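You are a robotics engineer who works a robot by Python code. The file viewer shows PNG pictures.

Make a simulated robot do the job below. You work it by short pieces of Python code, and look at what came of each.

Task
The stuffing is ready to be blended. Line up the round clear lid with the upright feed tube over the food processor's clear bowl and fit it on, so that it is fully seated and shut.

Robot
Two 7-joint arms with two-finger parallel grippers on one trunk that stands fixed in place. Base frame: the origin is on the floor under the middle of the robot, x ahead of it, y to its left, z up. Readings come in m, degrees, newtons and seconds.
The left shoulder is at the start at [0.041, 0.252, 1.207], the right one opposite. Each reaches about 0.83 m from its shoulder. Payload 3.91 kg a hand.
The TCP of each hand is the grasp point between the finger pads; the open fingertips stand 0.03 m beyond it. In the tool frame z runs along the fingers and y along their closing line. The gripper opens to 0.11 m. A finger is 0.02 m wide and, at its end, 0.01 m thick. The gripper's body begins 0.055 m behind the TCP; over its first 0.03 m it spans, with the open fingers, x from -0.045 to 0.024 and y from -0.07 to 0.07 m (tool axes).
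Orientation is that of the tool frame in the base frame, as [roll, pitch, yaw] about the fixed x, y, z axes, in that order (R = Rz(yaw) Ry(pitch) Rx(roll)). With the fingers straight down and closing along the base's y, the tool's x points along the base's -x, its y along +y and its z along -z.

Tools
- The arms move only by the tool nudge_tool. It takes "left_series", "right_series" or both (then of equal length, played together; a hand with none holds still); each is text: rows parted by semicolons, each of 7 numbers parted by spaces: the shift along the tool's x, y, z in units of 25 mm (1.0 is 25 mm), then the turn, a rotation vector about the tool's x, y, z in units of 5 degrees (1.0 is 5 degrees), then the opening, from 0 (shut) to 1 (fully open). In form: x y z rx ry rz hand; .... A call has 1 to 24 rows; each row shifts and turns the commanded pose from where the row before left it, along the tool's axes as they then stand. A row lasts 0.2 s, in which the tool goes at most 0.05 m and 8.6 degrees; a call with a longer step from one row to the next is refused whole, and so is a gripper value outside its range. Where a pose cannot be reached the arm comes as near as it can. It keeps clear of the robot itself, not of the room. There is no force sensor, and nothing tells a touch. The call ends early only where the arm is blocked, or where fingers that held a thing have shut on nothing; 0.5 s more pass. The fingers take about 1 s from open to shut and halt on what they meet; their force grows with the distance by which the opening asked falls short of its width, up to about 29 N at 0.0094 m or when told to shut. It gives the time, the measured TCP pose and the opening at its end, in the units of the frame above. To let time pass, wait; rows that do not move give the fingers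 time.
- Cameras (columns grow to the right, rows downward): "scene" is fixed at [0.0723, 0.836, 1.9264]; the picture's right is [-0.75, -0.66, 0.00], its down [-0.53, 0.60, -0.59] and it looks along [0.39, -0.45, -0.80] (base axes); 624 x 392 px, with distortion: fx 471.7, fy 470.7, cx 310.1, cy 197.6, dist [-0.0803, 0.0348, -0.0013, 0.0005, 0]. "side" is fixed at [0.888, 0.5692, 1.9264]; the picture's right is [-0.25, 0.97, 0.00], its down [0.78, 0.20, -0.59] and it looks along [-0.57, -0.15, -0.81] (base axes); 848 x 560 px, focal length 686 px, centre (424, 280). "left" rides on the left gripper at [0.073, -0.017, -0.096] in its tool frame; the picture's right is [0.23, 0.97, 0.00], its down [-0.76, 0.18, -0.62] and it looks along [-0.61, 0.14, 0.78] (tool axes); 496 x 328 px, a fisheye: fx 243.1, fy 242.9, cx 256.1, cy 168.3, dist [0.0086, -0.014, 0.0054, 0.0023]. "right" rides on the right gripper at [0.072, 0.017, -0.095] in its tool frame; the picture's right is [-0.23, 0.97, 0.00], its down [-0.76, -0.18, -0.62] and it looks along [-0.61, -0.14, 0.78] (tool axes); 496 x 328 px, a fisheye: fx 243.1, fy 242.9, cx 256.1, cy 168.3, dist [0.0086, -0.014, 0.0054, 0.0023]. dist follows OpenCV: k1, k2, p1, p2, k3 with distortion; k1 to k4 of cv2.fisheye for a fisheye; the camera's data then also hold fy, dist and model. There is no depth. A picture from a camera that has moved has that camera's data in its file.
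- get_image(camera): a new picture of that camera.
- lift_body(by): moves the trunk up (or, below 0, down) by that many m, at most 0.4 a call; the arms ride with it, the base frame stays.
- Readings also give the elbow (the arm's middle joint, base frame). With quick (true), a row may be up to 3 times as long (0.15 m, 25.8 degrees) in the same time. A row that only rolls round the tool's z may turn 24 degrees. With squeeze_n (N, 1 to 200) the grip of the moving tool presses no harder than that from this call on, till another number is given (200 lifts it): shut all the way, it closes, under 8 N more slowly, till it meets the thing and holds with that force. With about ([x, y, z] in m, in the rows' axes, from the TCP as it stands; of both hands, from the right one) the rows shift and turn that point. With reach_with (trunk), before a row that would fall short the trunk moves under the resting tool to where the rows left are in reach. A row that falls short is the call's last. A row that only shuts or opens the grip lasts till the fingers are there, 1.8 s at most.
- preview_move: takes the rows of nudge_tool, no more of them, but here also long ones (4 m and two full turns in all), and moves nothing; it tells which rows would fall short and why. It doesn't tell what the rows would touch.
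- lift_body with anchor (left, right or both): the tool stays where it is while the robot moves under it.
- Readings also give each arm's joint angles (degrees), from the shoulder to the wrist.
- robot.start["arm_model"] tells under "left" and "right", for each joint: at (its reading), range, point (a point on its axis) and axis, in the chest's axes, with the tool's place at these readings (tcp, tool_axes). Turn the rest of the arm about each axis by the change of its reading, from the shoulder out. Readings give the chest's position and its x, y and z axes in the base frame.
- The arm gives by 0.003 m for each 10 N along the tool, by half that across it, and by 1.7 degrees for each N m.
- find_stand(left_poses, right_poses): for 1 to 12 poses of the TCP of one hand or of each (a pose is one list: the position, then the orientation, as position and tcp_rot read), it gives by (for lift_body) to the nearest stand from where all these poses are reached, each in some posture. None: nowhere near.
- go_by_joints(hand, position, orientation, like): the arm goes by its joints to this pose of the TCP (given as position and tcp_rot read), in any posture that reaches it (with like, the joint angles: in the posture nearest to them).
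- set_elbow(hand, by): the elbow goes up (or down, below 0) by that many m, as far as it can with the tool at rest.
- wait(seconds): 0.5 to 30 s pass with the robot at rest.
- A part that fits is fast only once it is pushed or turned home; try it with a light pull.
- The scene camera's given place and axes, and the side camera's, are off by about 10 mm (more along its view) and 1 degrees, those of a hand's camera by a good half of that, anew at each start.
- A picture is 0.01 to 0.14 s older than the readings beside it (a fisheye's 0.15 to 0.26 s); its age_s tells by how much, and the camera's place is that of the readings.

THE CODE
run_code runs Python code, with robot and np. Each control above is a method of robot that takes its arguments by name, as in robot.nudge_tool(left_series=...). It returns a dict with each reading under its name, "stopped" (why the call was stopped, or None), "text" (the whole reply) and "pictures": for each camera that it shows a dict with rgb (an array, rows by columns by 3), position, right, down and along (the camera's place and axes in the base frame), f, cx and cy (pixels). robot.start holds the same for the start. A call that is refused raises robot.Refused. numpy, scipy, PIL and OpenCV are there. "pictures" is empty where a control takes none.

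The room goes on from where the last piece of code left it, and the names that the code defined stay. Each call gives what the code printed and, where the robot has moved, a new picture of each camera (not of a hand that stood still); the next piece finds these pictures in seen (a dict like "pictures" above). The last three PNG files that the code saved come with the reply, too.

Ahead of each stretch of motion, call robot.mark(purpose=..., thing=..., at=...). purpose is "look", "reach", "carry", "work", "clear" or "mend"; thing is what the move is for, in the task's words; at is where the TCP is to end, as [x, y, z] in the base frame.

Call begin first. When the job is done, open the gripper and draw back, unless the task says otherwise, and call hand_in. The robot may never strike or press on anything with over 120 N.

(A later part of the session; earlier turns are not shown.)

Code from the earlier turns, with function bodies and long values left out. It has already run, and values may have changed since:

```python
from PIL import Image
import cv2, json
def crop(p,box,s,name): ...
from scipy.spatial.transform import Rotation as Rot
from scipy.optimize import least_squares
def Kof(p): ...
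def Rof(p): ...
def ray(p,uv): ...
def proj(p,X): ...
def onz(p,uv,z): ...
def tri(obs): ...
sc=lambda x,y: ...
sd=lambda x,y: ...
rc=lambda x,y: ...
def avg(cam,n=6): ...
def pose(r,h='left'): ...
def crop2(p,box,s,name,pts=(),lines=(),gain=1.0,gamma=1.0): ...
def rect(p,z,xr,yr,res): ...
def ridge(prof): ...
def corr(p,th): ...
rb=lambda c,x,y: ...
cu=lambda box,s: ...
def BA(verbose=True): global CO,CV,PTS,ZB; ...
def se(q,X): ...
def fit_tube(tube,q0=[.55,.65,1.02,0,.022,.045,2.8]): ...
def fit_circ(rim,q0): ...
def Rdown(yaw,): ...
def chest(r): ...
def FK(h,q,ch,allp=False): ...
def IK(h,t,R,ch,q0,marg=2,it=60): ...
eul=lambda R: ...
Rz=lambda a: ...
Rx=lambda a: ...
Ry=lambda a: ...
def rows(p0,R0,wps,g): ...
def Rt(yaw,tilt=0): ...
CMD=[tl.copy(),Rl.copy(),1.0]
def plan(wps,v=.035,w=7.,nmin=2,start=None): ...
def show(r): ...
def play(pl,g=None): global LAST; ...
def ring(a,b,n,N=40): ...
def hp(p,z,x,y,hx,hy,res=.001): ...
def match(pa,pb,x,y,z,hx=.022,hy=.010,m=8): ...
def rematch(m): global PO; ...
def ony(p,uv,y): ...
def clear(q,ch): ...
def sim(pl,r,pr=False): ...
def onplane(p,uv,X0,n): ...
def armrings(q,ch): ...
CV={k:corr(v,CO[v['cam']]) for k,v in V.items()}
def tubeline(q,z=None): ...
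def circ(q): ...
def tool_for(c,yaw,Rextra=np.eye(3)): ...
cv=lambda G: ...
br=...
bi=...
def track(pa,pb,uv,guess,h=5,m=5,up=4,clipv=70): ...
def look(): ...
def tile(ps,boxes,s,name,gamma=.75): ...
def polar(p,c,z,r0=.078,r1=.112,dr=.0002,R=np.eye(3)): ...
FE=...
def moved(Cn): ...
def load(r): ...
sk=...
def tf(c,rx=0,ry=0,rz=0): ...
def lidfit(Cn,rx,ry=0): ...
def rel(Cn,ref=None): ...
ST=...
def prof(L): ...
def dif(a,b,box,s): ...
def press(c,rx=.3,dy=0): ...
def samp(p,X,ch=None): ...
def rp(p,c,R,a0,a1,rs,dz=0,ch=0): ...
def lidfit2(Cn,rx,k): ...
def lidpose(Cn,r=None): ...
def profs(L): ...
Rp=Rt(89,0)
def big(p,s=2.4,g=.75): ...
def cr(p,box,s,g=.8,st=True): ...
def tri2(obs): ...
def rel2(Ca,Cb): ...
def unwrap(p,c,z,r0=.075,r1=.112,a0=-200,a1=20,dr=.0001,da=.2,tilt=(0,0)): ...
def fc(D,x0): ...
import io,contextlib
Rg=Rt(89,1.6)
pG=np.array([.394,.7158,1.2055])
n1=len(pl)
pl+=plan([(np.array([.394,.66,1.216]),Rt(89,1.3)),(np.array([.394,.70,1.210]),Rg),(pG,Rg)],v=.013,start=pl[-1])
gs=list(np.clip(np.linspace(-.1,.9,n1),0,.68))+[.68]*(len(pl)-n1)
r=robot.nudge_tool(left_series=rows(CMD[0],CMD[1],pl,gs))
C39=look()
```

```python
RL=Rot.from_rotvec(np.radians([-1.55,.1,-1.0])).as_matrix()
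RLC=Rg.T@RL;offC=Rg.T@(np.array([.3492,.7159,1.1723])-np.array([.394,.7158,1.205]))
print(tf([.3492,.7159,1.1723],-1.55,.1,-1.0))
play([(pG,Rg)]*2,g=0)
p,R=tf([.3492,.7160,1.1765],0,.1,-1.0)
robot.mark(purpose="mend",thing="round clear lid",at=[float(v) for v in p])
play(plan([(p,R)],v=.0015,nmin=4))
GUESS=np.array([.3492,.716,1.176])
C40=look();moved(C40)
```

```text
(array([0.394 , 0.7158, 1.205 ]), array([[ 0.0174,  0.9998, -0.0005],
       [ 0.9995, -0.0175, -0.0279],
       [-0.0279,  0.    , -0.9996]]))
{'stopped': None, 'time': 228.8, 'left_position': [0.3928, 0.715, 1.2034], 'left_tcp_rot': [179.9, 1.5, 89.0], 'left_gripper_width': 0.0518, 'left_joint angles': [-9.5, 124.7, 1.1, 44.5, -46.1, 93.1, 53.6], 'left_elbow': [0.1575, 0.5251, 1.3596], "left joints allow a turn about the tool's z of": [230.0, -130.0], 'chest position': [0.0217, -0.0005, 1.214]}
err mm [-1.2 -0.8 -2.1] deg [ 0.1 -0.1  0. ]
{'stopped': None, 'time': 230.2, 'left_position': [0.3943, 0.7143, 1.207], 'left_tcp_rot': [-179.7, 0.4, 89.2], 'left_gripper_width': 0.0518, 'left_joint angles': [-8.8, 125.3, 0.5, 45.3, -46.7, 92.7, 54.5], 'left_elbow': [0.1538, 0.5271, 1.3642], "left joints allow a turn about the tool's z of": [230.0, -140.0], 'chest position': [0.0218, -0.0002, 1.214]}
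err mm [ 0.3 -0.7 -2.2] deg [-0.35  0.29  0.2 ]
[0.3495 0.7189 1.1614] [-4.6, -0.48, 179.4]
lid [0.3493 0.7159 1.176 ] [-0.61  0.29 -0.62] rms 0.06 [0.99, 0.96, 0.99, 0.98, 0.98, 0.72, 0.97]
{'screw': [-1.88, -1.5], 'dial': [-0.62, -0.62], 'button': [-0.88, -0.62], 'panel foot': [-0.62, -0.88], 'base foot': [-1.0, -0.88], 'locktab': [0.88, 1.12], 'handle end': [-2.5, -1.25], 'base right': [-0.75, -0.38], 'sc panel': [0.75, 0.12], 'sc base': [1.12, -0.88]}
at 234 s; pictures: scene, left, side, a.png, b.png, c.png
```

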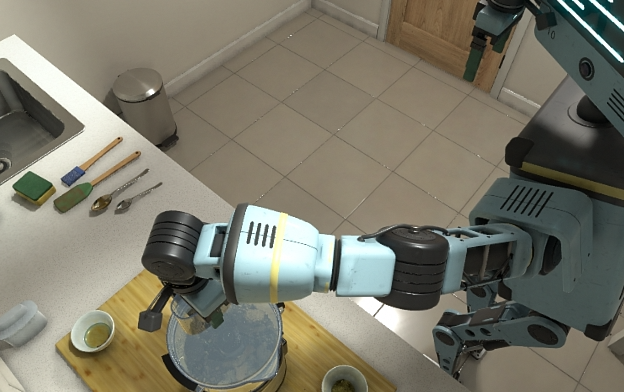

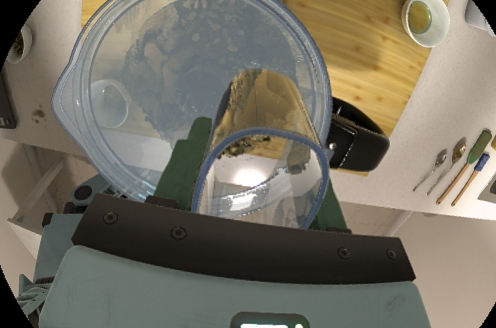

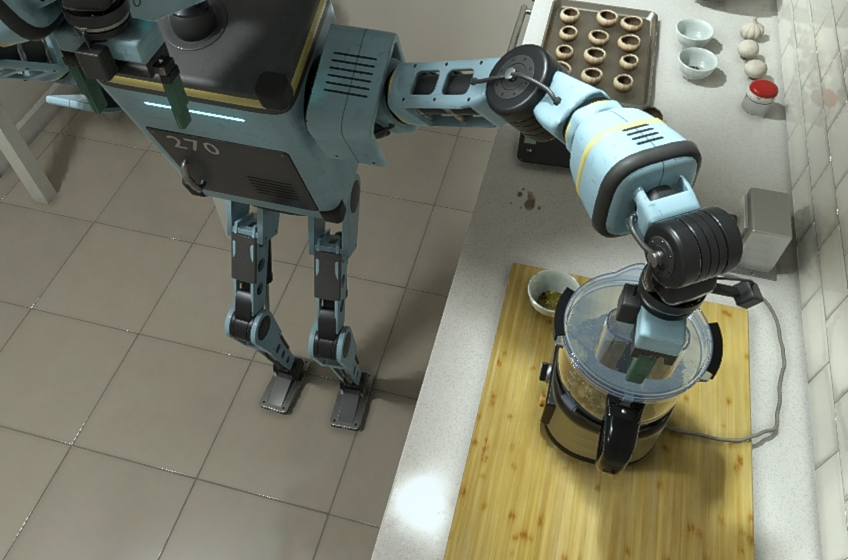

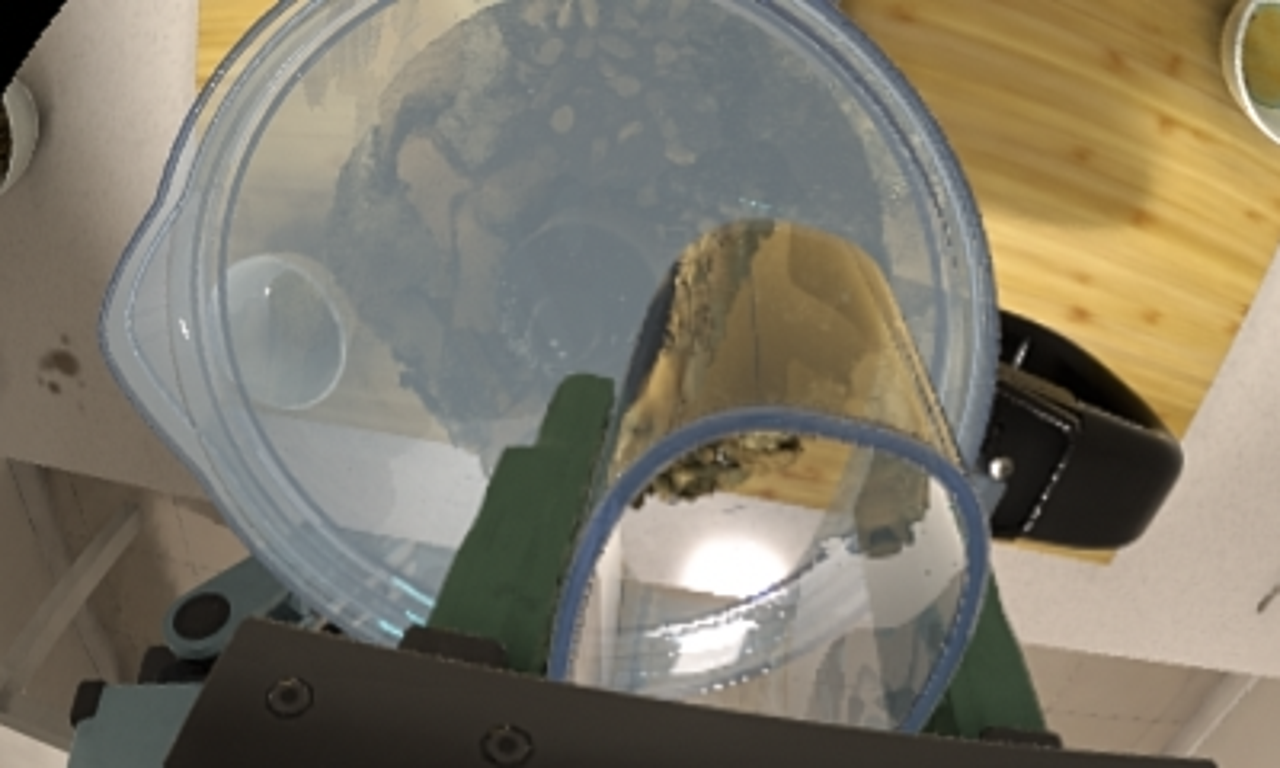

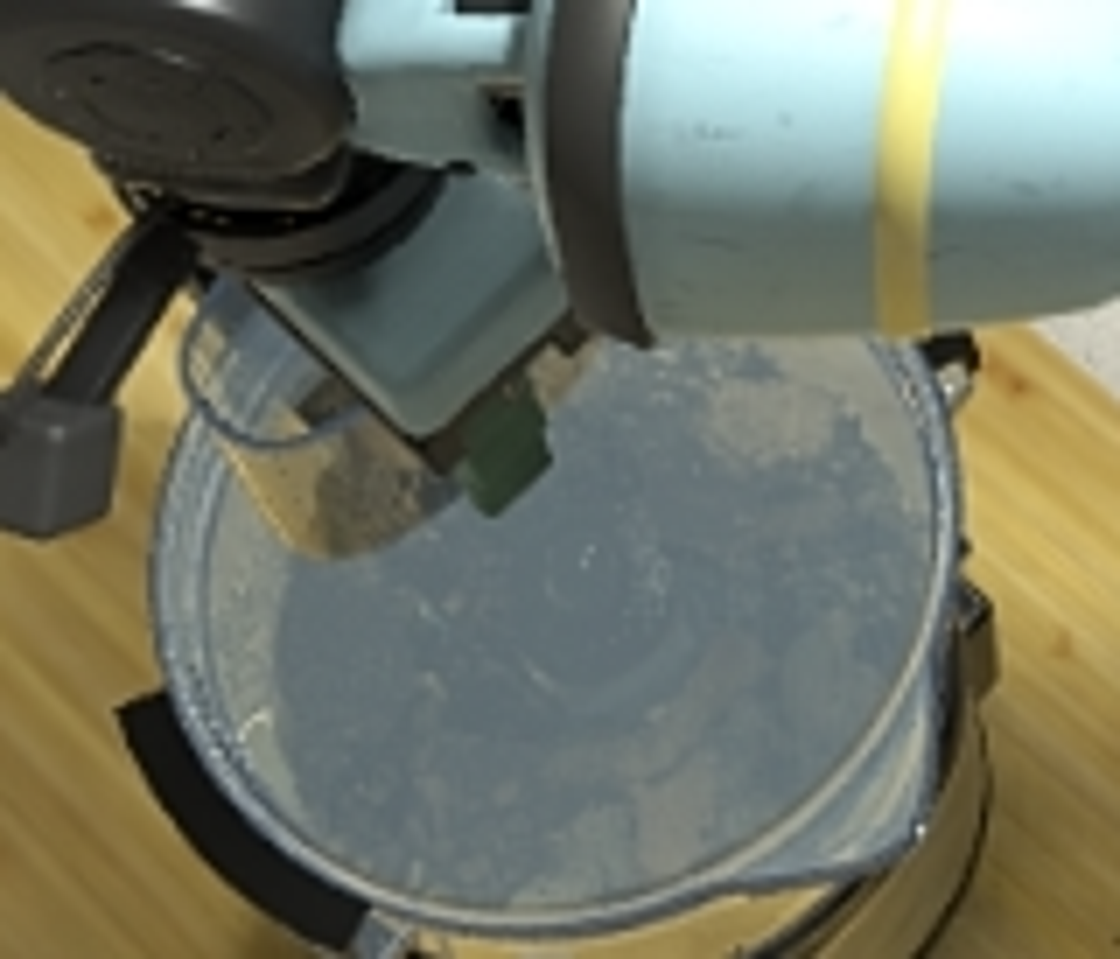

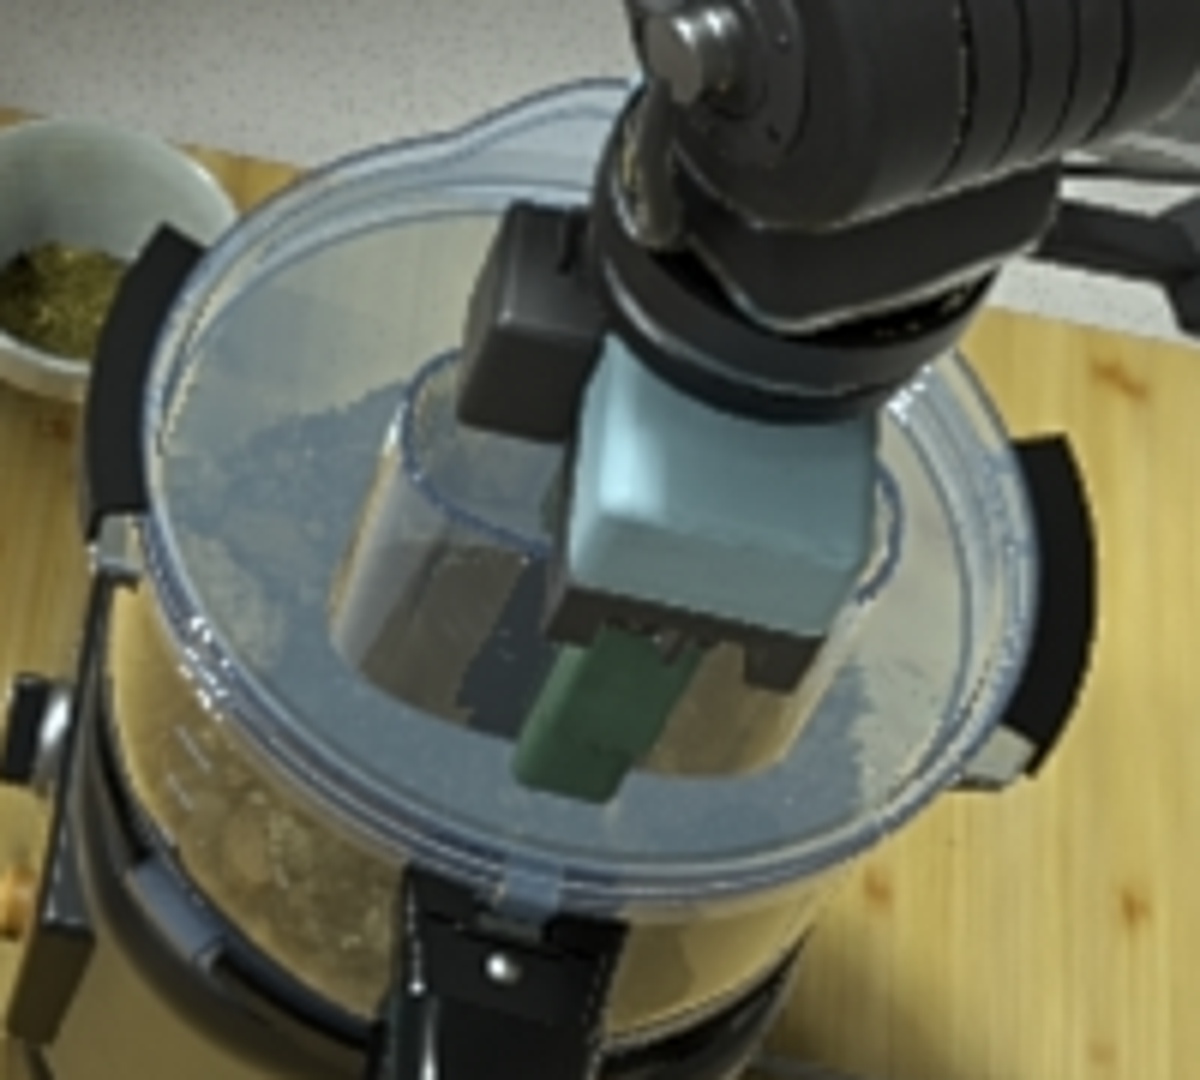

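```python
p1,R1=tf([.3491,.7158,1.1762],.55,0,-1.2);p,R=tf([.3491,.7158,1.1735],.5,0,-1.2)
robot.mark(purpose="carry",thing="round clear lid",at=[float(v) for v in p])
play(plan([(p1,R1)],nmin=2)+plan([(p,R)],v=.001,nmin=3,start=(p1,R1)))
GUESS=np.array([.3492,.7156,1.174])
C41=look();moved(C41)
```

```text
{'stopped': None, 'time': 236.4, 'left_position': [0.3907, 0.7127, 1.2067], 'left_tcp_rot': [-180.0, -0.1, 88.6], 'left_gripper_width': 0.0518, 'left_joint angles': [-7.3, 125.1, -0.1, 47.2, -47.4, 91.9, 54.8], 'left_elbow': [0.1536, 0.5236, 1.3664], "left joints allow a turn about the tool's z of": [230.0, -140.0], 'chest position': [0.0215, -0.0, 1.2141]}
err mm [-3.1 -1.7  0.4] deg [-0.35  0.09 -0.2 ]
[0.3462 0.7182 1.1609] [-5.1, -0.18, 178.8]
lid [0.3485 0.7151 1.1747] [-0.26  0.26 -1.19] rms 0.11 [1.0, 0.95, 0.96, 0.98, 0.97, 0.67, 0.98]
{'screw': [-1.88, -1.5], 'dial': [-0.62, -0.5], 'button': [-0.88, -0.62], 'panel foot': [-0.62, -0.88], 'base foot': [-1.0, -0.88], 'locktab': [-0.12, -0.12], 'handle end': [-2.62, -1.5], 'base right': [-0.88, -0.38], 'sc panel': [0.75, 0.12], 'sc base': [1.12, -0.88]}
at 238 s; pictures: scene, side, a.png, b.png, c.png
```

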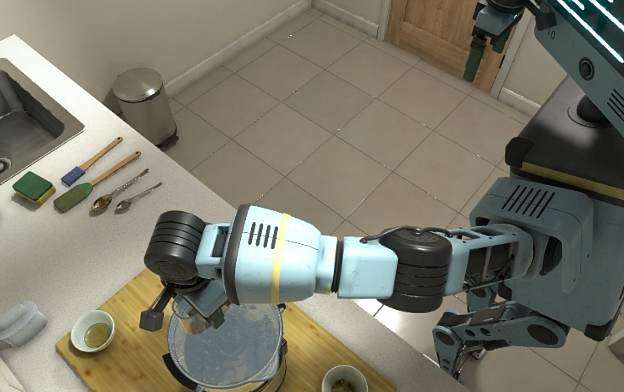

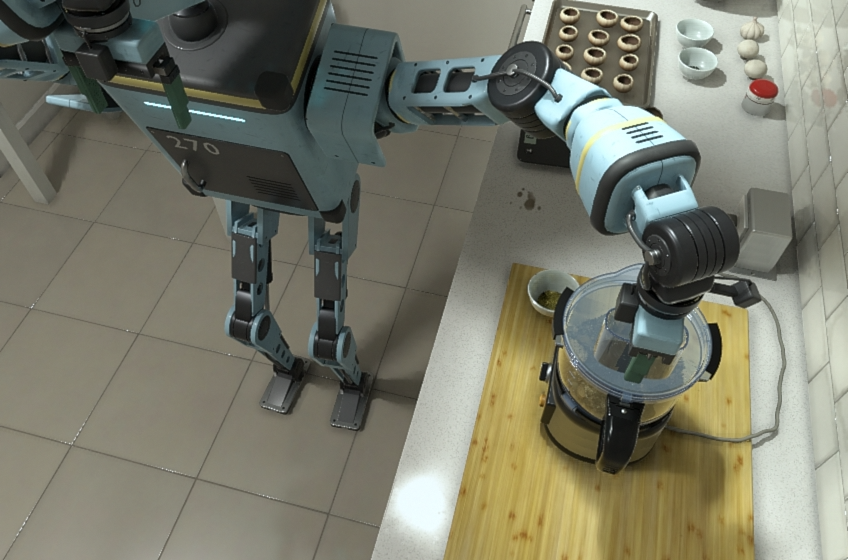

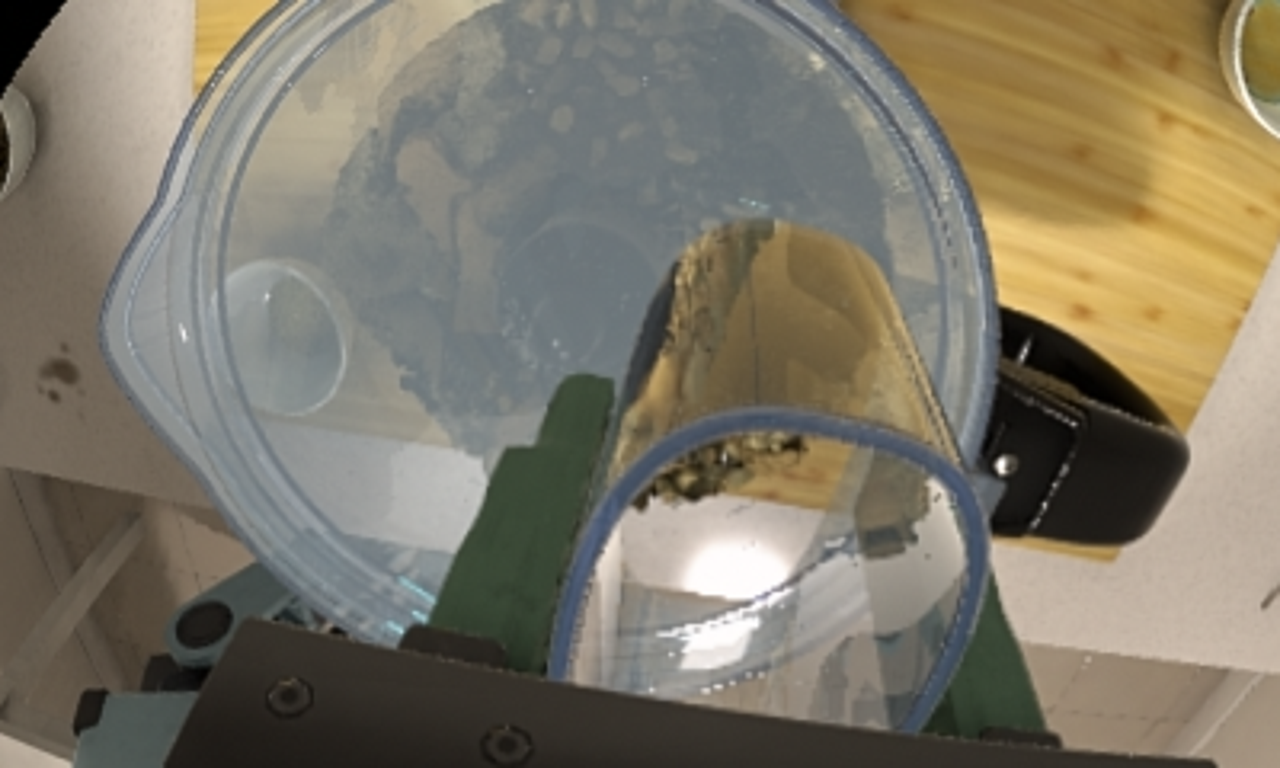

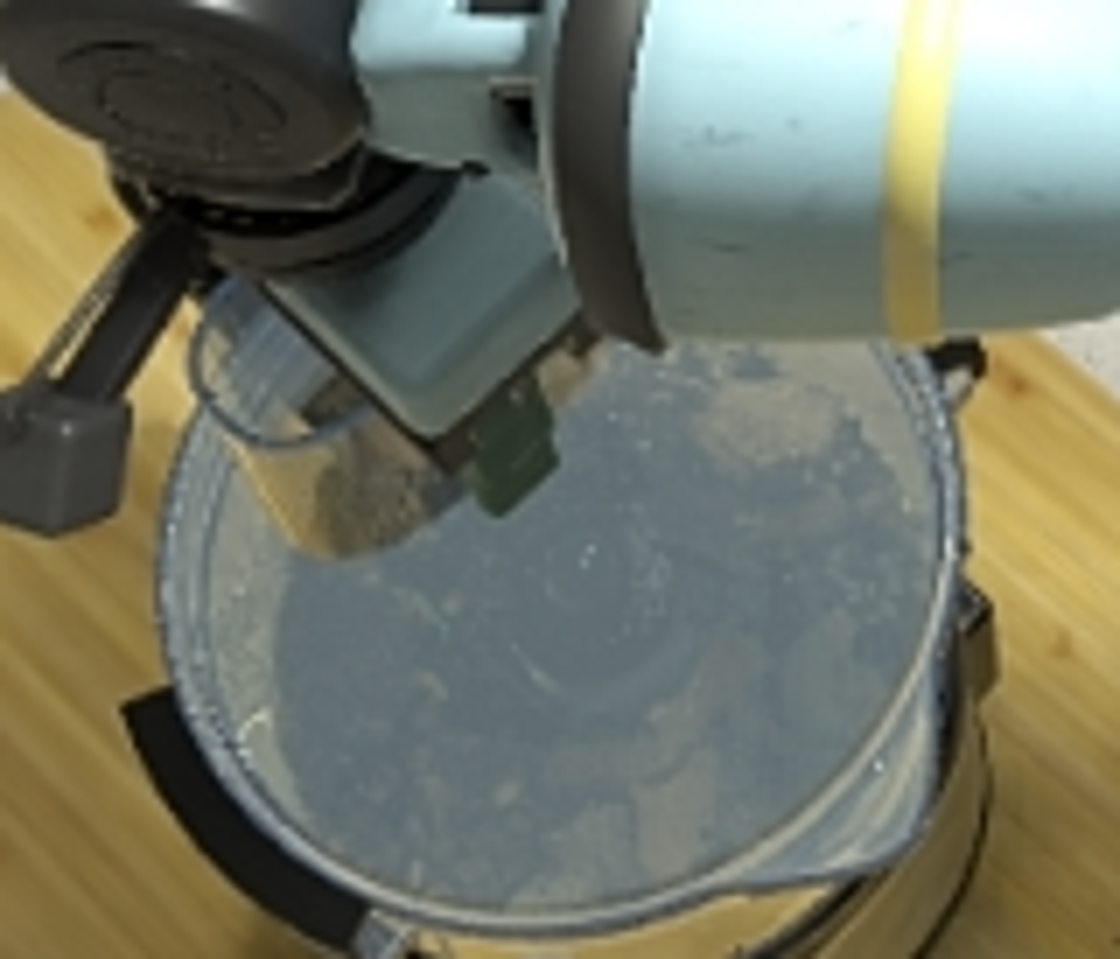

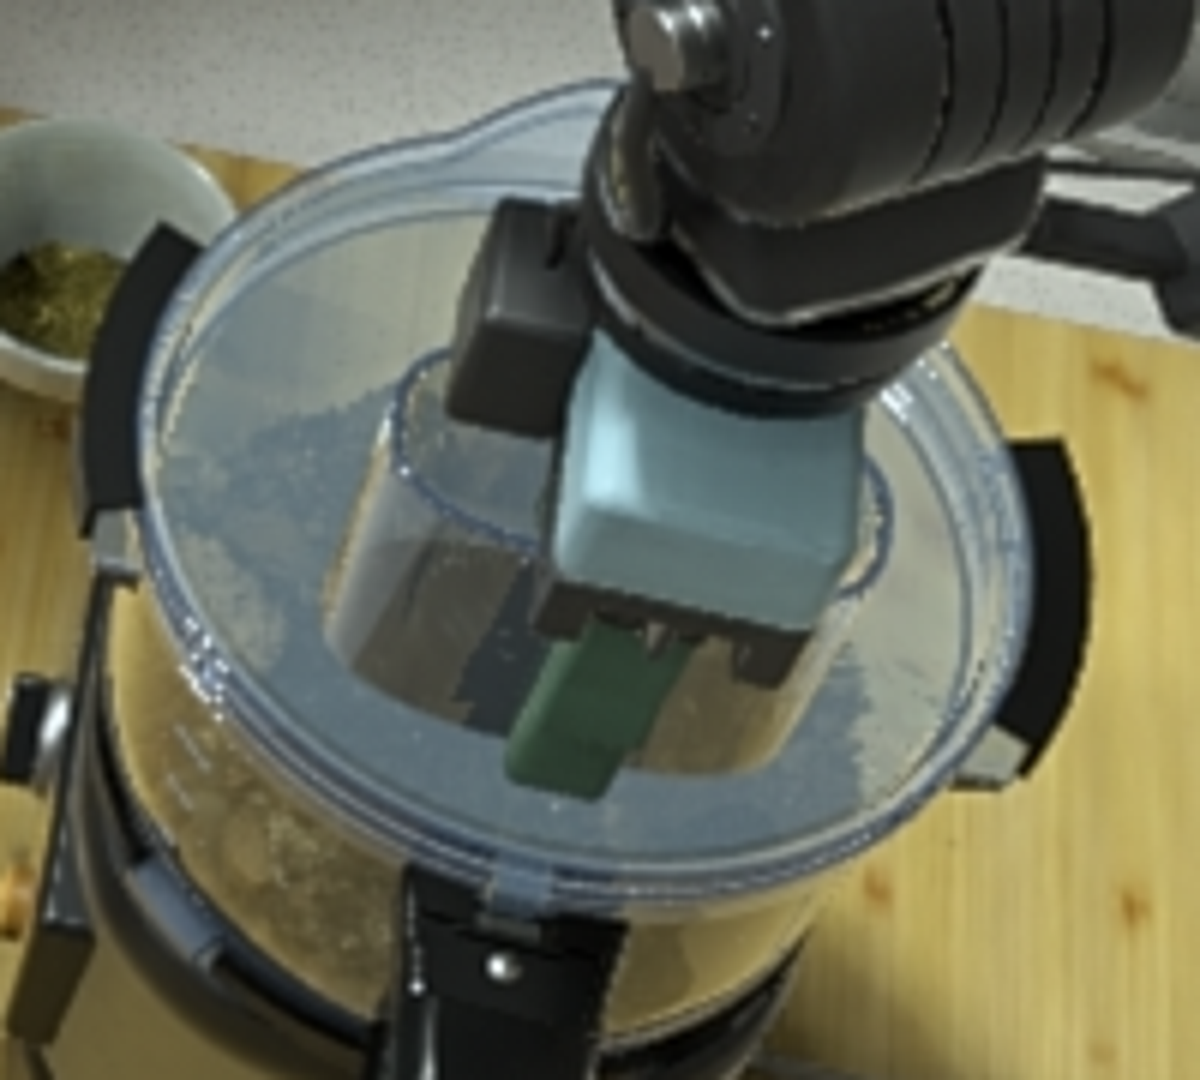

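```python
p,R=tf([.3495,.7162,1.1705],.5,0,-1.2)
play(plan([(p,R)],v=.001,nmin=3))
GUESS=np.array([.349,.7155,1.173])
C42=look();moved(C42)
```

```text
{'stopped': None, 'time': 238.6, 'left_position': [0.3908, 0.7126, 1.2064], 'left_tcp_rot': [-179.9, 0.3, 88.7], 'left_gripper_width': 0.0518, 'left_joint angles': [-7.9, 125.0, 0.1, 46.6, -47.2, 92.1, 54.5], 'left_elbow': [0.1538, 0.523, 1.369], "left joints allow a turn about the tool's z of": [230.0, -140.0], 'chest position': [0.0213, -0.0007, 1.2141]}
err mm [-3.4 -2.2  3.1] deg [-0.75  0.2  -0.1 ]
[0.3462 0.7177 1.1606] [-4.7, -0.28, 178.9]
lid [0.3487 0.7149 1.1746] [-0.46  0.31 -1.21] rms 0.08 [1.0, 0.95, 0.98, 0.99, 0.97, 0.69, 0.98]
{'screw': [-1.88, -1.5], 'dial': [-0.62, -0.62], 'button': [-0.88, -0.62], 'panel foot': [-0.75, -0.75], 'base foot': [-1.0, -0.88], 'locktab': [0.0, 0.12], 'handle end': [-2.62, -1.5], 'base right': [-0.88, -0.38], 'sc panel': [0.75, 0.12], 'sc base': [1.12, -0.88]}
at 243 s; pictures: scene, side, a.png, b.png, c.png
```

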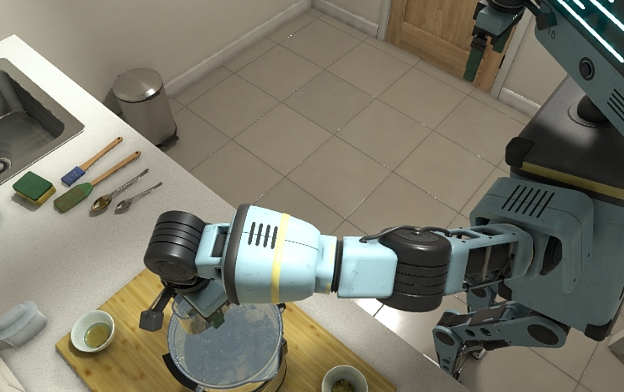

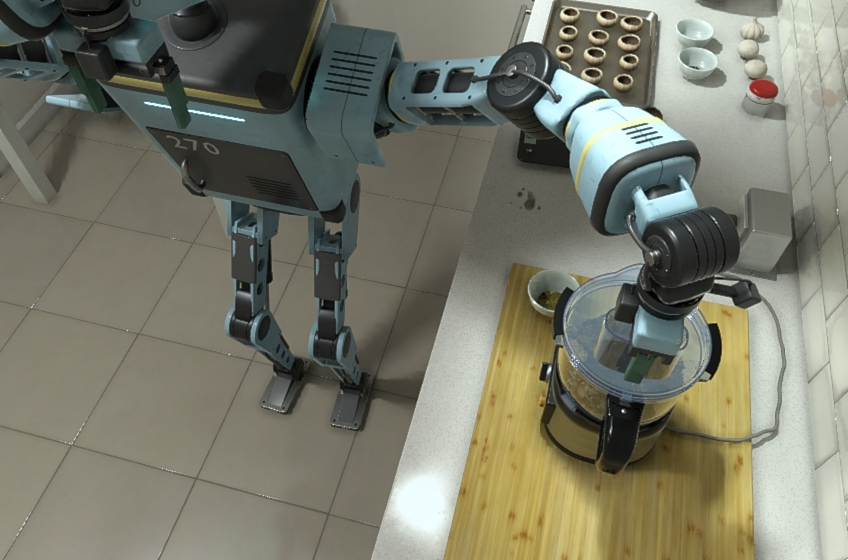

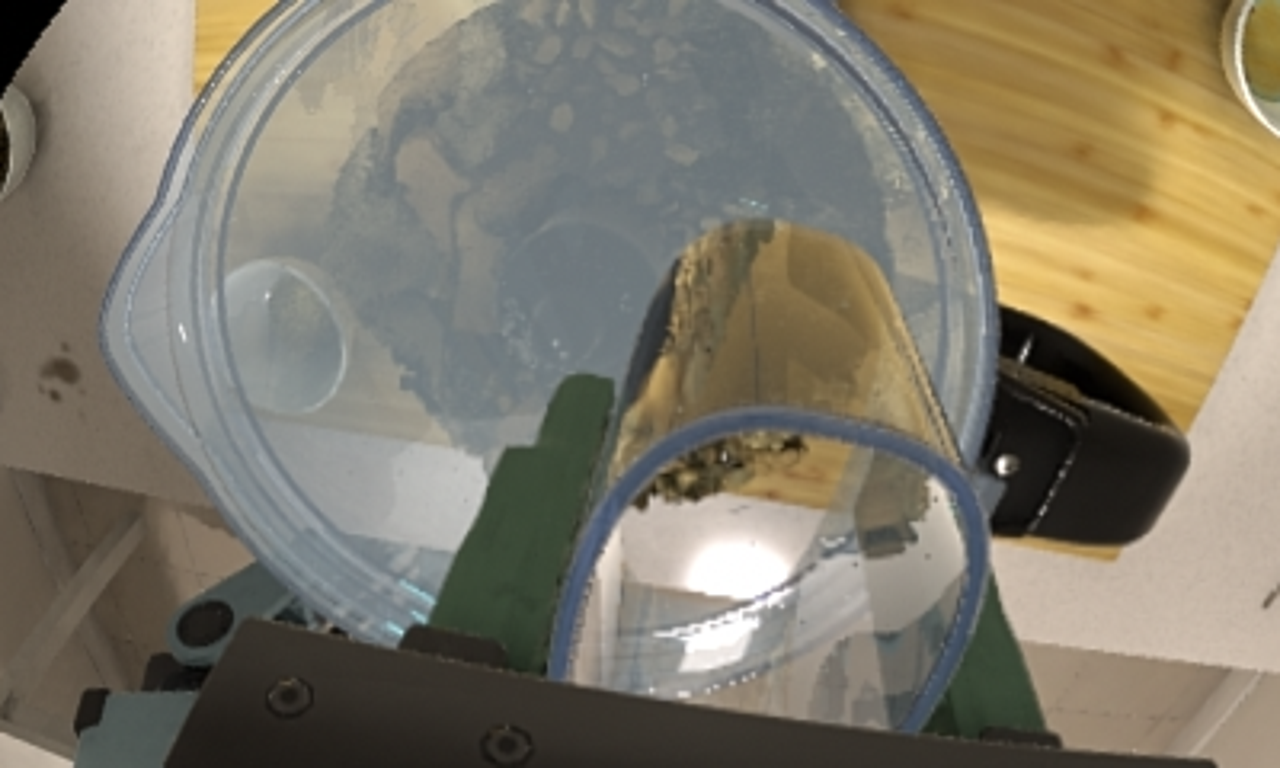

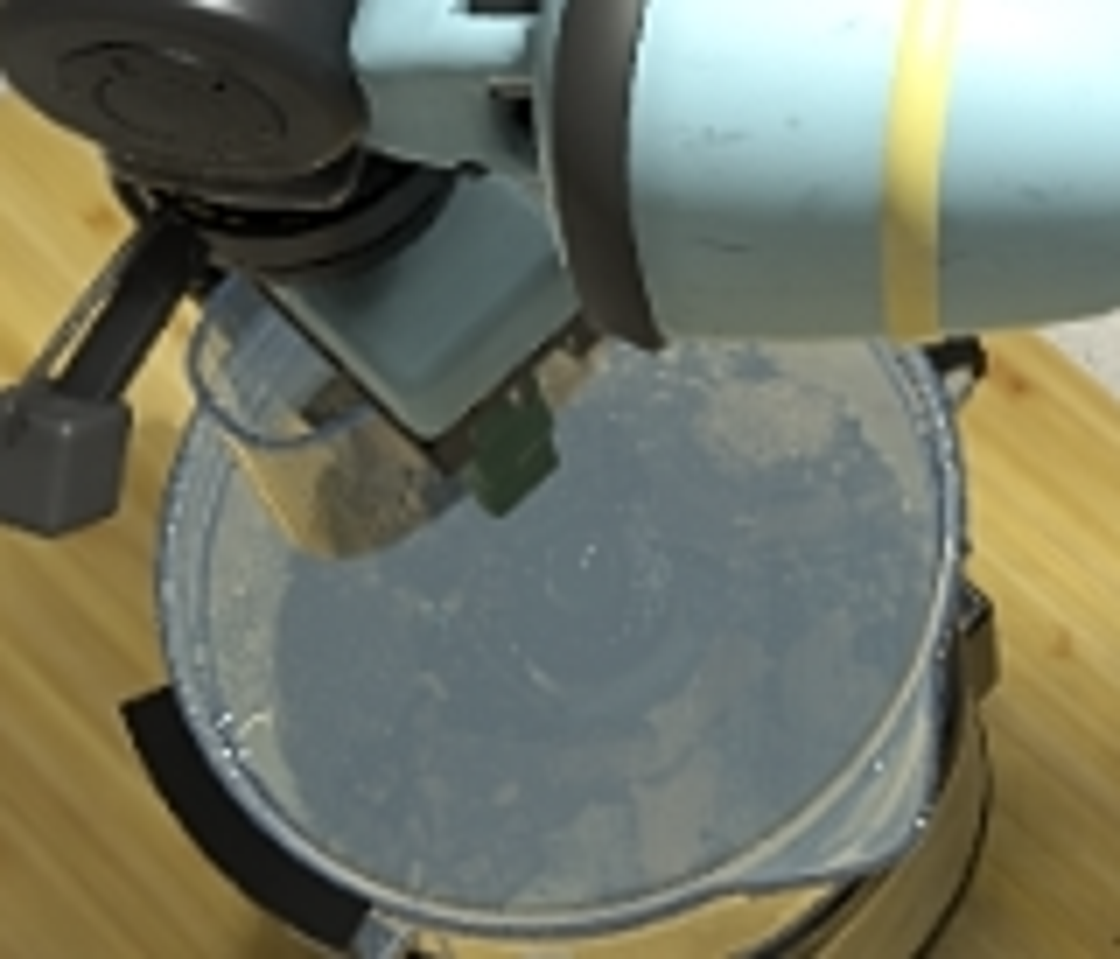

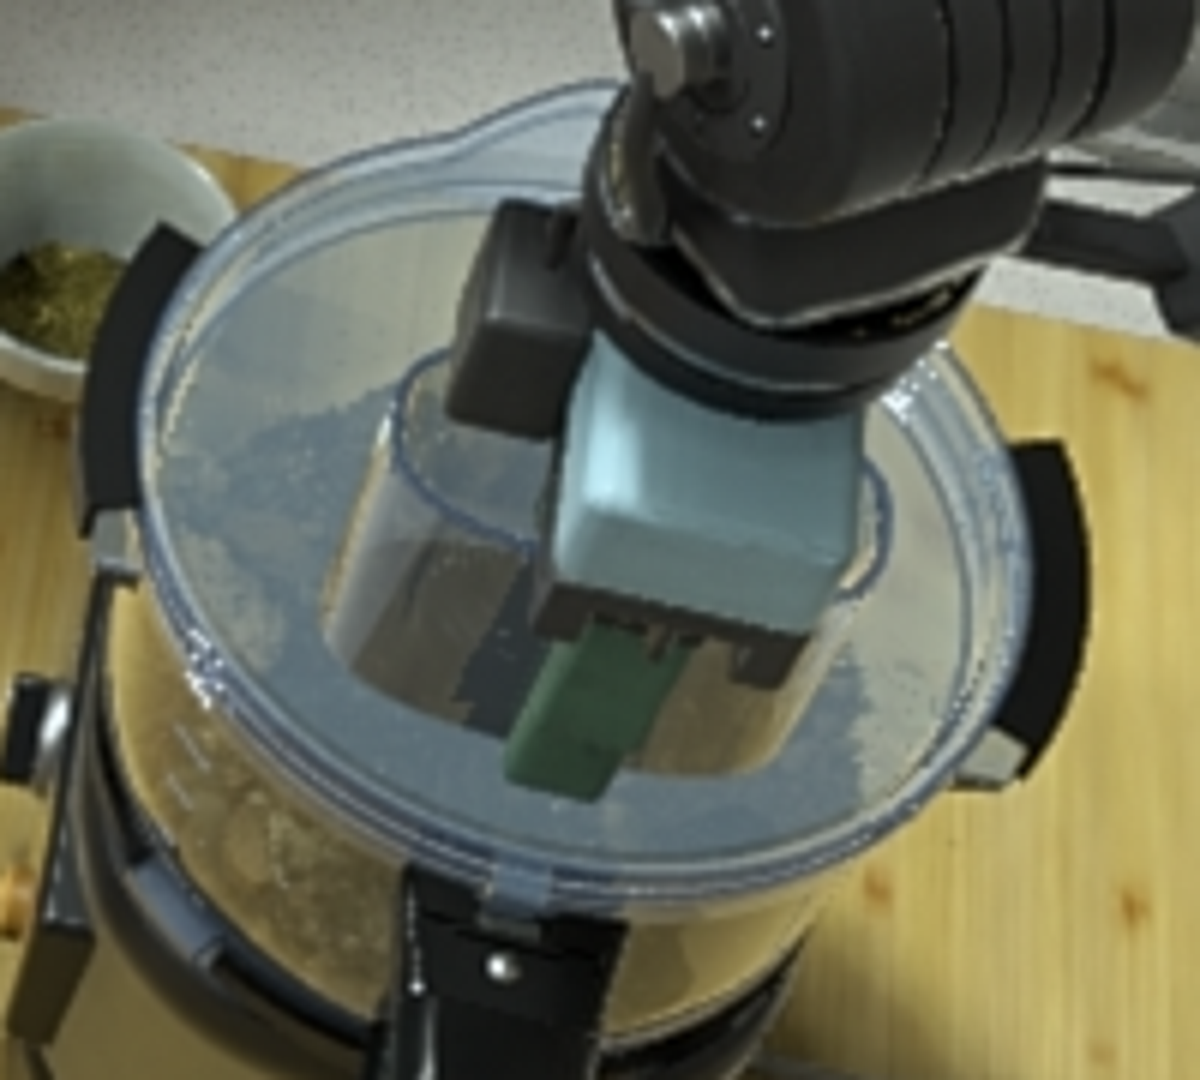

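```python
L=[7,8,9,14,15,24,33,38,40,42]
rowsA=[];rowsB=[]
for i in L:
    Ci=globals()['C%d'%i]
    a=cr(Ci['side'],(549,328,569,350),12,g=.6,st=False);b=cr(Ci['side'],(696,364,716,386),12,g=.6,st=False)
    cv2.putText(a,str(i),(5,25),0,.9,(255,0,0),2);rowsA.append(a);rowsB.append(b)
Image.fromarray(np.vstack([np.hstack(rowsA[:5]),np.hstack(rowsB[:5]),np.hstack(rowsA[5:]),np.hstack(rowsB[5:])])).save('a.png')
BF={'ledge-':('side',(559.5,344.5),3),'ledge+':('side',(704,380.5),3),'screw':('side',(623.5,410.5),4),'hcornR':('side',(644,404),5),'hcornL':('side',(607.5,397),4),'schandle':('scene',(166,276),8)}
for i in list(range(7,43)):
    Ci=globals()['C%d'%i];GUESS=np.array([.3495,.7158,1.173])
    with contextlib.redirect_stdout(io.StringIO()): v=lidpose(Ci)
    d={n:(track(C42[c],Ci[c],np.array(u),np.array(u),h=h,m=4,up=10,clipv=255)[0]-u).round(1).tolist() for n,(c,u,h) in BF.items()}
    print(i,(v[:3]*1e3).round(1),np.degrees(v[3:]).round(1),d)
```

```text
7 [ 350.8  716.3 1172.2] [ 0.8  0.1 -0. ] {'ledge-': [1.0, 1.5], 'ledge+': [1.8, 0.9], 'screw': [1.9, 1.7], 'hcornR': [2.0, 1.4], 'hcornL': [2.0, 1.6], 'schandle': [-3.6, 3.4]}
8 [ 350.8  716.5 1171.9] [1.1 0.3 0.2] {'ledge-': [1.4, 1.8], 'ledge+': [2.0, 0.9], 'screw': [2.3, 1.8], 'hcornR': [2.4, 1.6], 'hcornL': [2.1, 1.7], 'schandle': [-4.0, 4.0]}
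9 [ 350.8  717.  1172.2] [0.9 0.1 0.6] {'ledge-': [1.6, 2.1], 'ledge+': [2.7, 0.9], 'screw': [3.1, 2.0], 'hcornR': [3.2, 1.9], 'hcornL': [3.0, 2.0], 'schandle': [-4.0, 4.0]}
10 [ 350.  717. 1177.] [1.2 0.3 0.1] {'ledge-': [1.5, 2.0], 'ledge+': [2.7, 0.8], 'screw': [3.0, 2.0], 'hcornR': [3.1, 1.7], 'hcornL': [3.0, 1.9], 'schandle': [-4.0, 3.8]}
11 [ 349.   713.2 1177.5] [-1.8  0.6  0.7] {'ledge-': [1.2, 1.9], 'ledge+': [1.5, 0.6], 'screw': [2.1, 1.7], 'hcornR': [2.1, 1.3], 'hcornL': [2.0, 1.6], 'schandle': [-4.0, 4.0]}
12 [ 351.   717.9 1173.2] [-1.4  0.3  0.4] {'ledge-': [1.4, 1.8], 'ledge+': [2.1, 1.0], 'screw': [2.3, 1.8], 'hcornR': [2.6, 1.6], 'hcornL': [2.1, 1.6], 'schandle': [4.0, 2.5]}
13 [ 350.5  715.3 1172.2] [-0.7  0.1 -0.1] {'ledge-': [-0.2, 1.6], 'ledge+': [0.4, 0.1], 'screw': [0.3, 1.1], 'hcornR': [0.3, 0.9], 'hcornL': [0.1, 1.1], 'schandle': [-4.0, 4.0]}
14 [ 350.7  717.3 1173.5] [-1.6  0.1  0.1] {'ledge-': [0.9, 1.5], 'ledge+': [1.7, 1.0], 'screw': [1.8, 1.7], 'hcornR': [1.7, 1.3], 'hcornL': [1.9, 1.6], 'schandle': [3.5, 2.5]}
15 [ 350.3  717.1 1173.2] [-1.5 -0.4 -0.1] {'ledge-': [0.8, 1.4], 'ledge+': [1.2, 0.9], 'screw': [1.4, 1.4], 'hcornR': [1.6, 1.2], 'hcornL': [1.3, 1.3], 'schandle': [-0.4, 3.8]}
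16 [ 349.8  715.  1172.6] [-0.5  0.1 -0.5] {'ledge-': [-0.5, 1.0], 'ledge+': [-0.1, 0.1], 'screw': [-0.2, 0.9], 'hcornR': [0.1, 0.7], 'hcornL': [-0.1, 0.9], 'schandle': [-4.0, 4.0]}
17 [ 349.9  716.6 1171.2] [-1.9  0.7 -0.6] {'ledge-': [0.4, 1.0], 'ledge+': [0.8, 0.5], 'screw': [1.0, 1.0], 'hcornR': [0.9, 0.9], 'hcornL': [0.9, 0.9], 'schandle': [-4.0, 4.0]}
18 [ 349.9  716.9 1171.6] [-2.  -0.1 -0.5] {'ledge-': [0.6, 0.9], 'ledge+': [0.8, 0.4], 'screw': [1.0, 0.9], 'hcornR': [1.1, 0.8], 'hcornL': [1.0, 0.8], 'schandle': [-4.0, 4.0]}
19 [ 348.7  716.6 1171.5] [-1.3 -0.  -0.7] {'ledge-': [0.6, 0.4], 'ledge+': [0.9, -0.1], 'screw': [1.1, 0.2], 'hcornR': [1.1, 0.1], 'hcornL': [1.0, 0.3], 'schandle': [-3.8, 4.0]}
20 [ 348.3  715.6 1171.8] [-1.1  0.  -1. ] {'ledge-': [-0.1, -0.1], 'ledge+': [-0.1, -0.4], 'screw': [-0.1, -0.2], 'hcornR': [0.0, -0.3], 'hcornL': [0.1, -0.5], 'schandle': [-2.6, 4.0]}
21 [ 349.3  716.4 1172.1] [-1.6  0.2 -0.5] {'ledge-': [0.4, 0.1], 'ledge+': [0.3, 0.0], 'screw': [0.4, 0.2], 'hcornR': [0.7, 0.1], 'hcornL': [0.8, 0.1], 'schandle': [-4.0, 4.0]}
22 [ 348.5  715.9 1172.6] [-1.2 -0.3 -1.1] {'ledge-': [0.0, 0.0], 'ledge+': [0.0, 0.0], 'screw': [-0.1, 0.0], 'hcornR': [-0.1, 0.0], 'hcornL': [0.0, -0.1], 'schandle': [-3.7, 4.0]}
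23 [ 348.5  714.  1175. ] [-0.8 -0.4 -0.8] {'ledge-': [-1.1, 0.1], 'ledge+': [-0.4, -1.5], 'screw': [-1.1, -0.7], 'hcornR': [-1.0, -0.9], 'hcornL': [-1.0, -0.4], 'schandle': [-4.0, 4.0]}
24 [ 348.8  716.6 1170.5] [-1.7  0.3 -0.5] {'ledge-': [0.4, 0.2], 'ledge+': [0.6, 0.0], 'screw': [0.6, 0.2], 'hcornR': [0.7, 0.2], 'hcornL': [0.8, 0.5], 'schandle': [-3.5, 2.4]}
25 [ 348.9  716.4 1171.4] [-1.8 -0.3 -0.5] {'ledge-': [0.3, 0.1], 'ledge+': [0.3, 0.0], 'screw': [0.2, 0.1], 'hcornR': [0.4, 0.1], 'hcornL': [0.3, -0.1], 'schandle': [-2.2, 3.3]}
26 [ 348.6  716.  1174.7] [-0.8 -0.4 -0.5] {'ledge-': [0.3, 0.1], 'ledge+': [0.4, -0.3], 'screw': [0.5, 0.0], 'hcornR': [0.5, -0.1], 'hcornL': [0.7, 0.0], 'schandle': [-4.0, 2.7]}
27 [ 348.8  716.  1172. ] [-1.5 -0.2 -0.9] {'ledge-': [0.1, 0.0], 'ledge+': [0.2, 0.1], 'screw': [0.0, 0.0], 'hcornR': [0.2, 0.1], 'hcornL': [0.1, -0.1], 'schandle': [-4.0, 4.0]}
28 [ 348.5  715.4 1171.9] [-1.5  0.2 -0.9] {'ledge-': [-0.1, -0.1], 'ledge+': [0.0, -0.2], 'screw': [-0.3, -0.2], 'hcornR': [-0.1, -0.1], 'hcornL': [-0.1, -0.1], 'schandle': [-4.0, 2.6]}
29 [ 348.3  714.6 1173.8] [-0.6 -0.5 -0.7] {'ledge-': [-0.5, 0.0], 'ledge+': [-0.1, -1.9], 'screw': [-0.3, -0.8], 'hcornR': [-0.3, -1.0], 'hcornL': [-0.2, -0.7], 'schandle': [2.8, 4.0]}
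30 [ 348.8  715.3 1174.7] [-0.5  0.1 -0.7] {'ledge-': [0.0, 0.2], 'ledge+': [0.6, -0.8], 'screw': [0.1, -0.1], 'hcornR': [0.3, -0.1], 'hcornL': [0.1, -0.2], 'schandle': [1.6, 3.7]}
31 [ 348.5  715.5 1173.3] [-0.9  0.2 -0.9] {'ledge-': [0.0, 0.0], 'ledge+': [0.3, -0.8], 'screw': [0.0, -0.2], 'hcornR': [0.0, -0.4], 'hcornL': [0.1, -0.3], 'schandle': [-4.0, 0.7]}
32 [ 348.8  716.1 1172.2] [-1.4  0.3 -1.1] {'ledge-': [0.4, 0.0], 'ledge+': [0.5, -0.1], 'screw': [0.2, 0.0], 'hcornR': [0.3, 0.0], 'hcornL': [0.2, -0.2], 'schandle': [-4.0, 1.3]}
33 [ 348.9  716.1 1172.5] [-1.6  0.1 -1. ] {'ledge-': [0.4, -0.1], 'ledge+': [0.5, -0.1], 'screw': [0.3, 0.1], 'hcornR': [0.4, -0.1], 'hcornL': [0.3, 0.0], 'schandle': [1.5, 4.0]}
34 [ 348.4  716.2 1171.6] [-1.3 -0.  -1.2] {'ledge-': [0.4, -0.1], 'ledge+': [0.2, -0.2], 'screw': [0.2, -0.1], 'hcornR': [0.3, -0.1], 'hcornL': [0.3, -0.1], 'schandle': [1.5, 4.0]}
35 [ 349.1  716.3 1172. ] [-1.6  0.1 -1. ] {'ledge-': [0.4, 0.0], 'ledge+': [0.5, -0.1], 'screw': [0.5, 0.1], 'hcornR': [0.6, 0.0], 'hcornL': [0.6, 0.2], 'schandle': [1.3, 4.0]}
36 [ 349.   716.2 1172.1] [-1.5 -0.  -1. ] {'ledge-': [0.4, 0.0], 'ledge+': [0.5, -0.1], 'screw': [0.5, 0.1], 'hcornR': [0.6, -0.1], 'hcornL': [0.8, 0.4], 'schandle': [1.3, 4.0]}
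37 [ 349.1  712.9 1173. ] [-0.9  0.  -1. ] {'ledge-': [-1.7, -0.2], 'ledge+': [-1.9, -1.3], 'screw': [-2.1, -0.7], 'hcornR': [-1.9, -1.0], 'hcornL': [-1.8, -0.5], 'schandle': [3.4, 4.0]}
38 [ 349.2  715.8 1172.3] [-1.7  0.1 -1. ] {'ledge-': [0.1, 0.0], 'ledge+': [0.0, 0.0], 'screw': [-0.1, 0.1], 'hcornR': [0.2, 0.0], 'hcornL': [0.1, 0.1], 'schandle': [1.8, 4.0]}
39 [ 349.3  715.8 1172.3] [-1.6  0.2 -1. ] {'ledge-': [0.0, 0.0], 'ledge+': [0.0, 0.0], 'screw': [0.0, 0.0], 'hcornR': [0.0, 0.0], 'hcornL': [0.0, 0.0], 'schandle': [-2.6, 0.5]}
40 [ 349.2  715.9 1175.8] [-0.5  0.4 -0.7] {'ledge-': [0.0, 0.0], 'ledge+': [0.0, 0.0], 'screw': [0.0, 0.0], 'hcornR': [0.1, 0.0], 'hcornL': [0.1, 0.1], 'schandle': [-0.7, 0.5]}
41 [ 348.4  715.1 1174.5] [-0.2  0.3 -1.2] {'ledge-': [0.0, 0.0], 'ledge+': [0.1, 0.0], 'screw': [0.0, 0.0], 'hcornR': [0.0, 0.0], 'hcornL': [0.0, 0.0], 'schandle': [0.0, -0.1]}
42 [ 348.6  715.  1174.4] [-0.4  0.4 -1.3] {'ledge-': [0.0, 0.0], 'ledge+': [0.0, 0.0], 'screw': [0.0, 0.0], 'hcornR': [0.0, 0.0], 'hcornL': [0.0, 0.0], 'schandle': [0.0, 0.0]}
at 243 s; pictures: a.png
```

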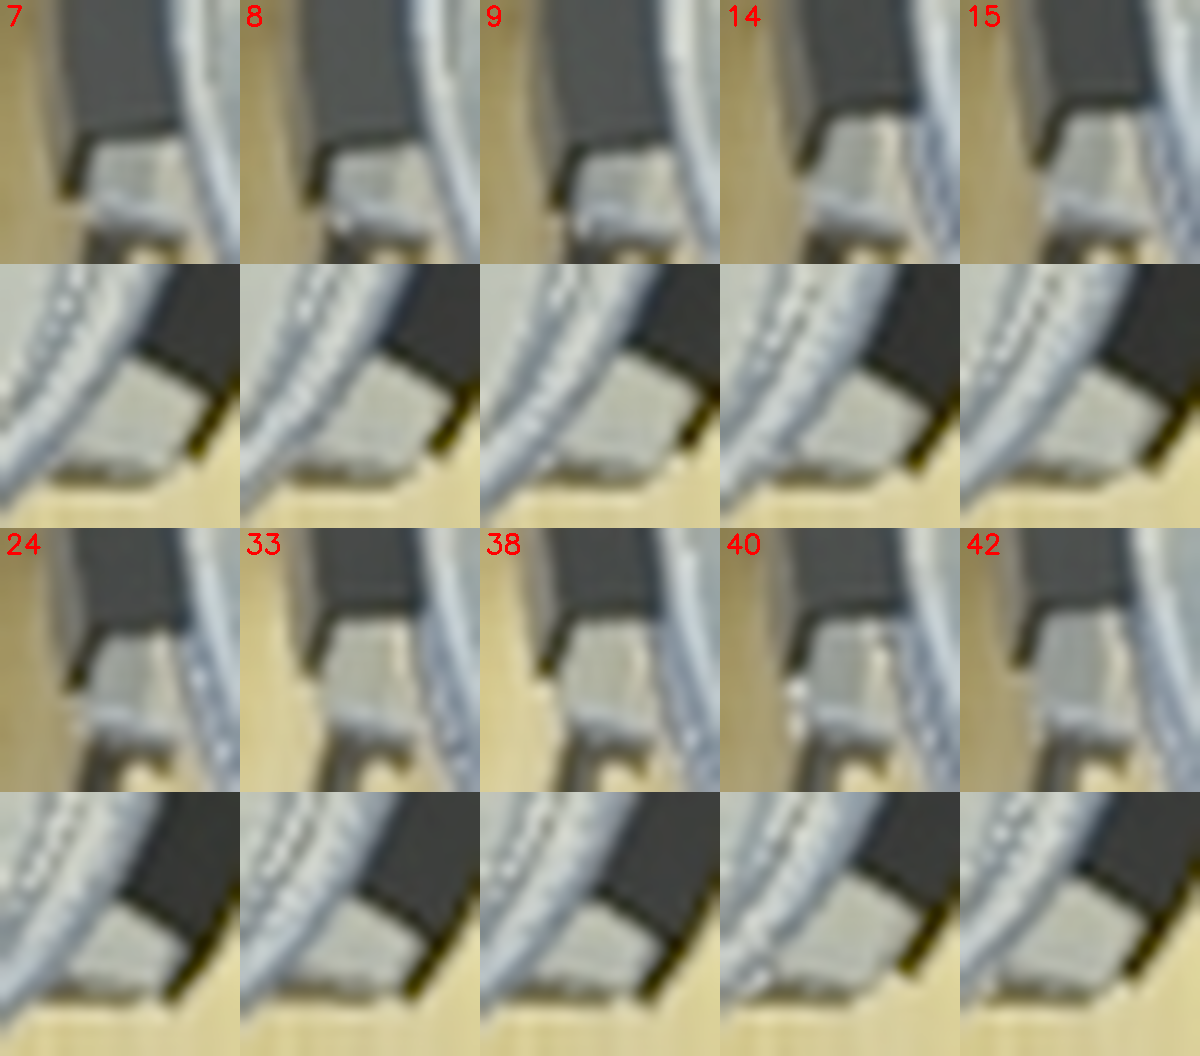

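```python
def pr(d,x=.3491,y=.7158,z0=1.1745,rx=0.,rz=-1.2,k=.17):
    p,R=tf([x+.08*d,y+.26*d,z0-d],rx,0,rz);return p,Ry(-k*d*1e3)@R
robot.mark(purpose="work",thing="round clear lid",at=[.393,.714,1.200])
play([pr(d) for d in (.006,.008,.010,.012,.0135)])
GUESS=np.array([.349,.7152,1.172])
C43=look();moved(C43)
```

```text
{'stopped': None, 'time': 244.4, 'left_position': [0.3905, 0.7125, 1.2065], 'left_tcp_rot': [179.5, 0.0, 88.9], 'left_gripper_width': 0.0518, 'left_joint angles': [-7.7, 124.8, 0.2, 46.8, -47.3, 91.5, 54.5], 'left_elbow': [0.1511, 0.5269, 1.3658], "left joints allow a turn about the tool's z of": [230.0, -140.0], 'chest position': [0.0203, -0.0016, 1.2135]}
err mm [-4.4 -5.7 12.7] deg [0.04 1.88 0.1 ]
[0.3463 0.7177 1.1603] [-5.0, 0.32, 179.1]
lid [0.3488 0.7149 1.1748] [-0.52 -0.05 -1.26] rms 0.12 [1.0, 0.94, 0.99, 0.99, 0.98, 0.66, 0.98]
{'screw': [-2.0, -1.62], 'dial': [-0.62, -0.62], 'button': [-0.88, -0.62], 'panel foot': [-0.75, -0.75], 'base foot': [0.38, -0.12], 'locktab': [-0.12, -0.12], 'handle end': [-2.5, -1.25], 'base right': [-0.75, -0.5], 'sc panel': [0.88, 0.12], 'sc base': [1.0, -0.5]}
at 248 s; pictures: scene, side, a.png, b.png, c.png
```

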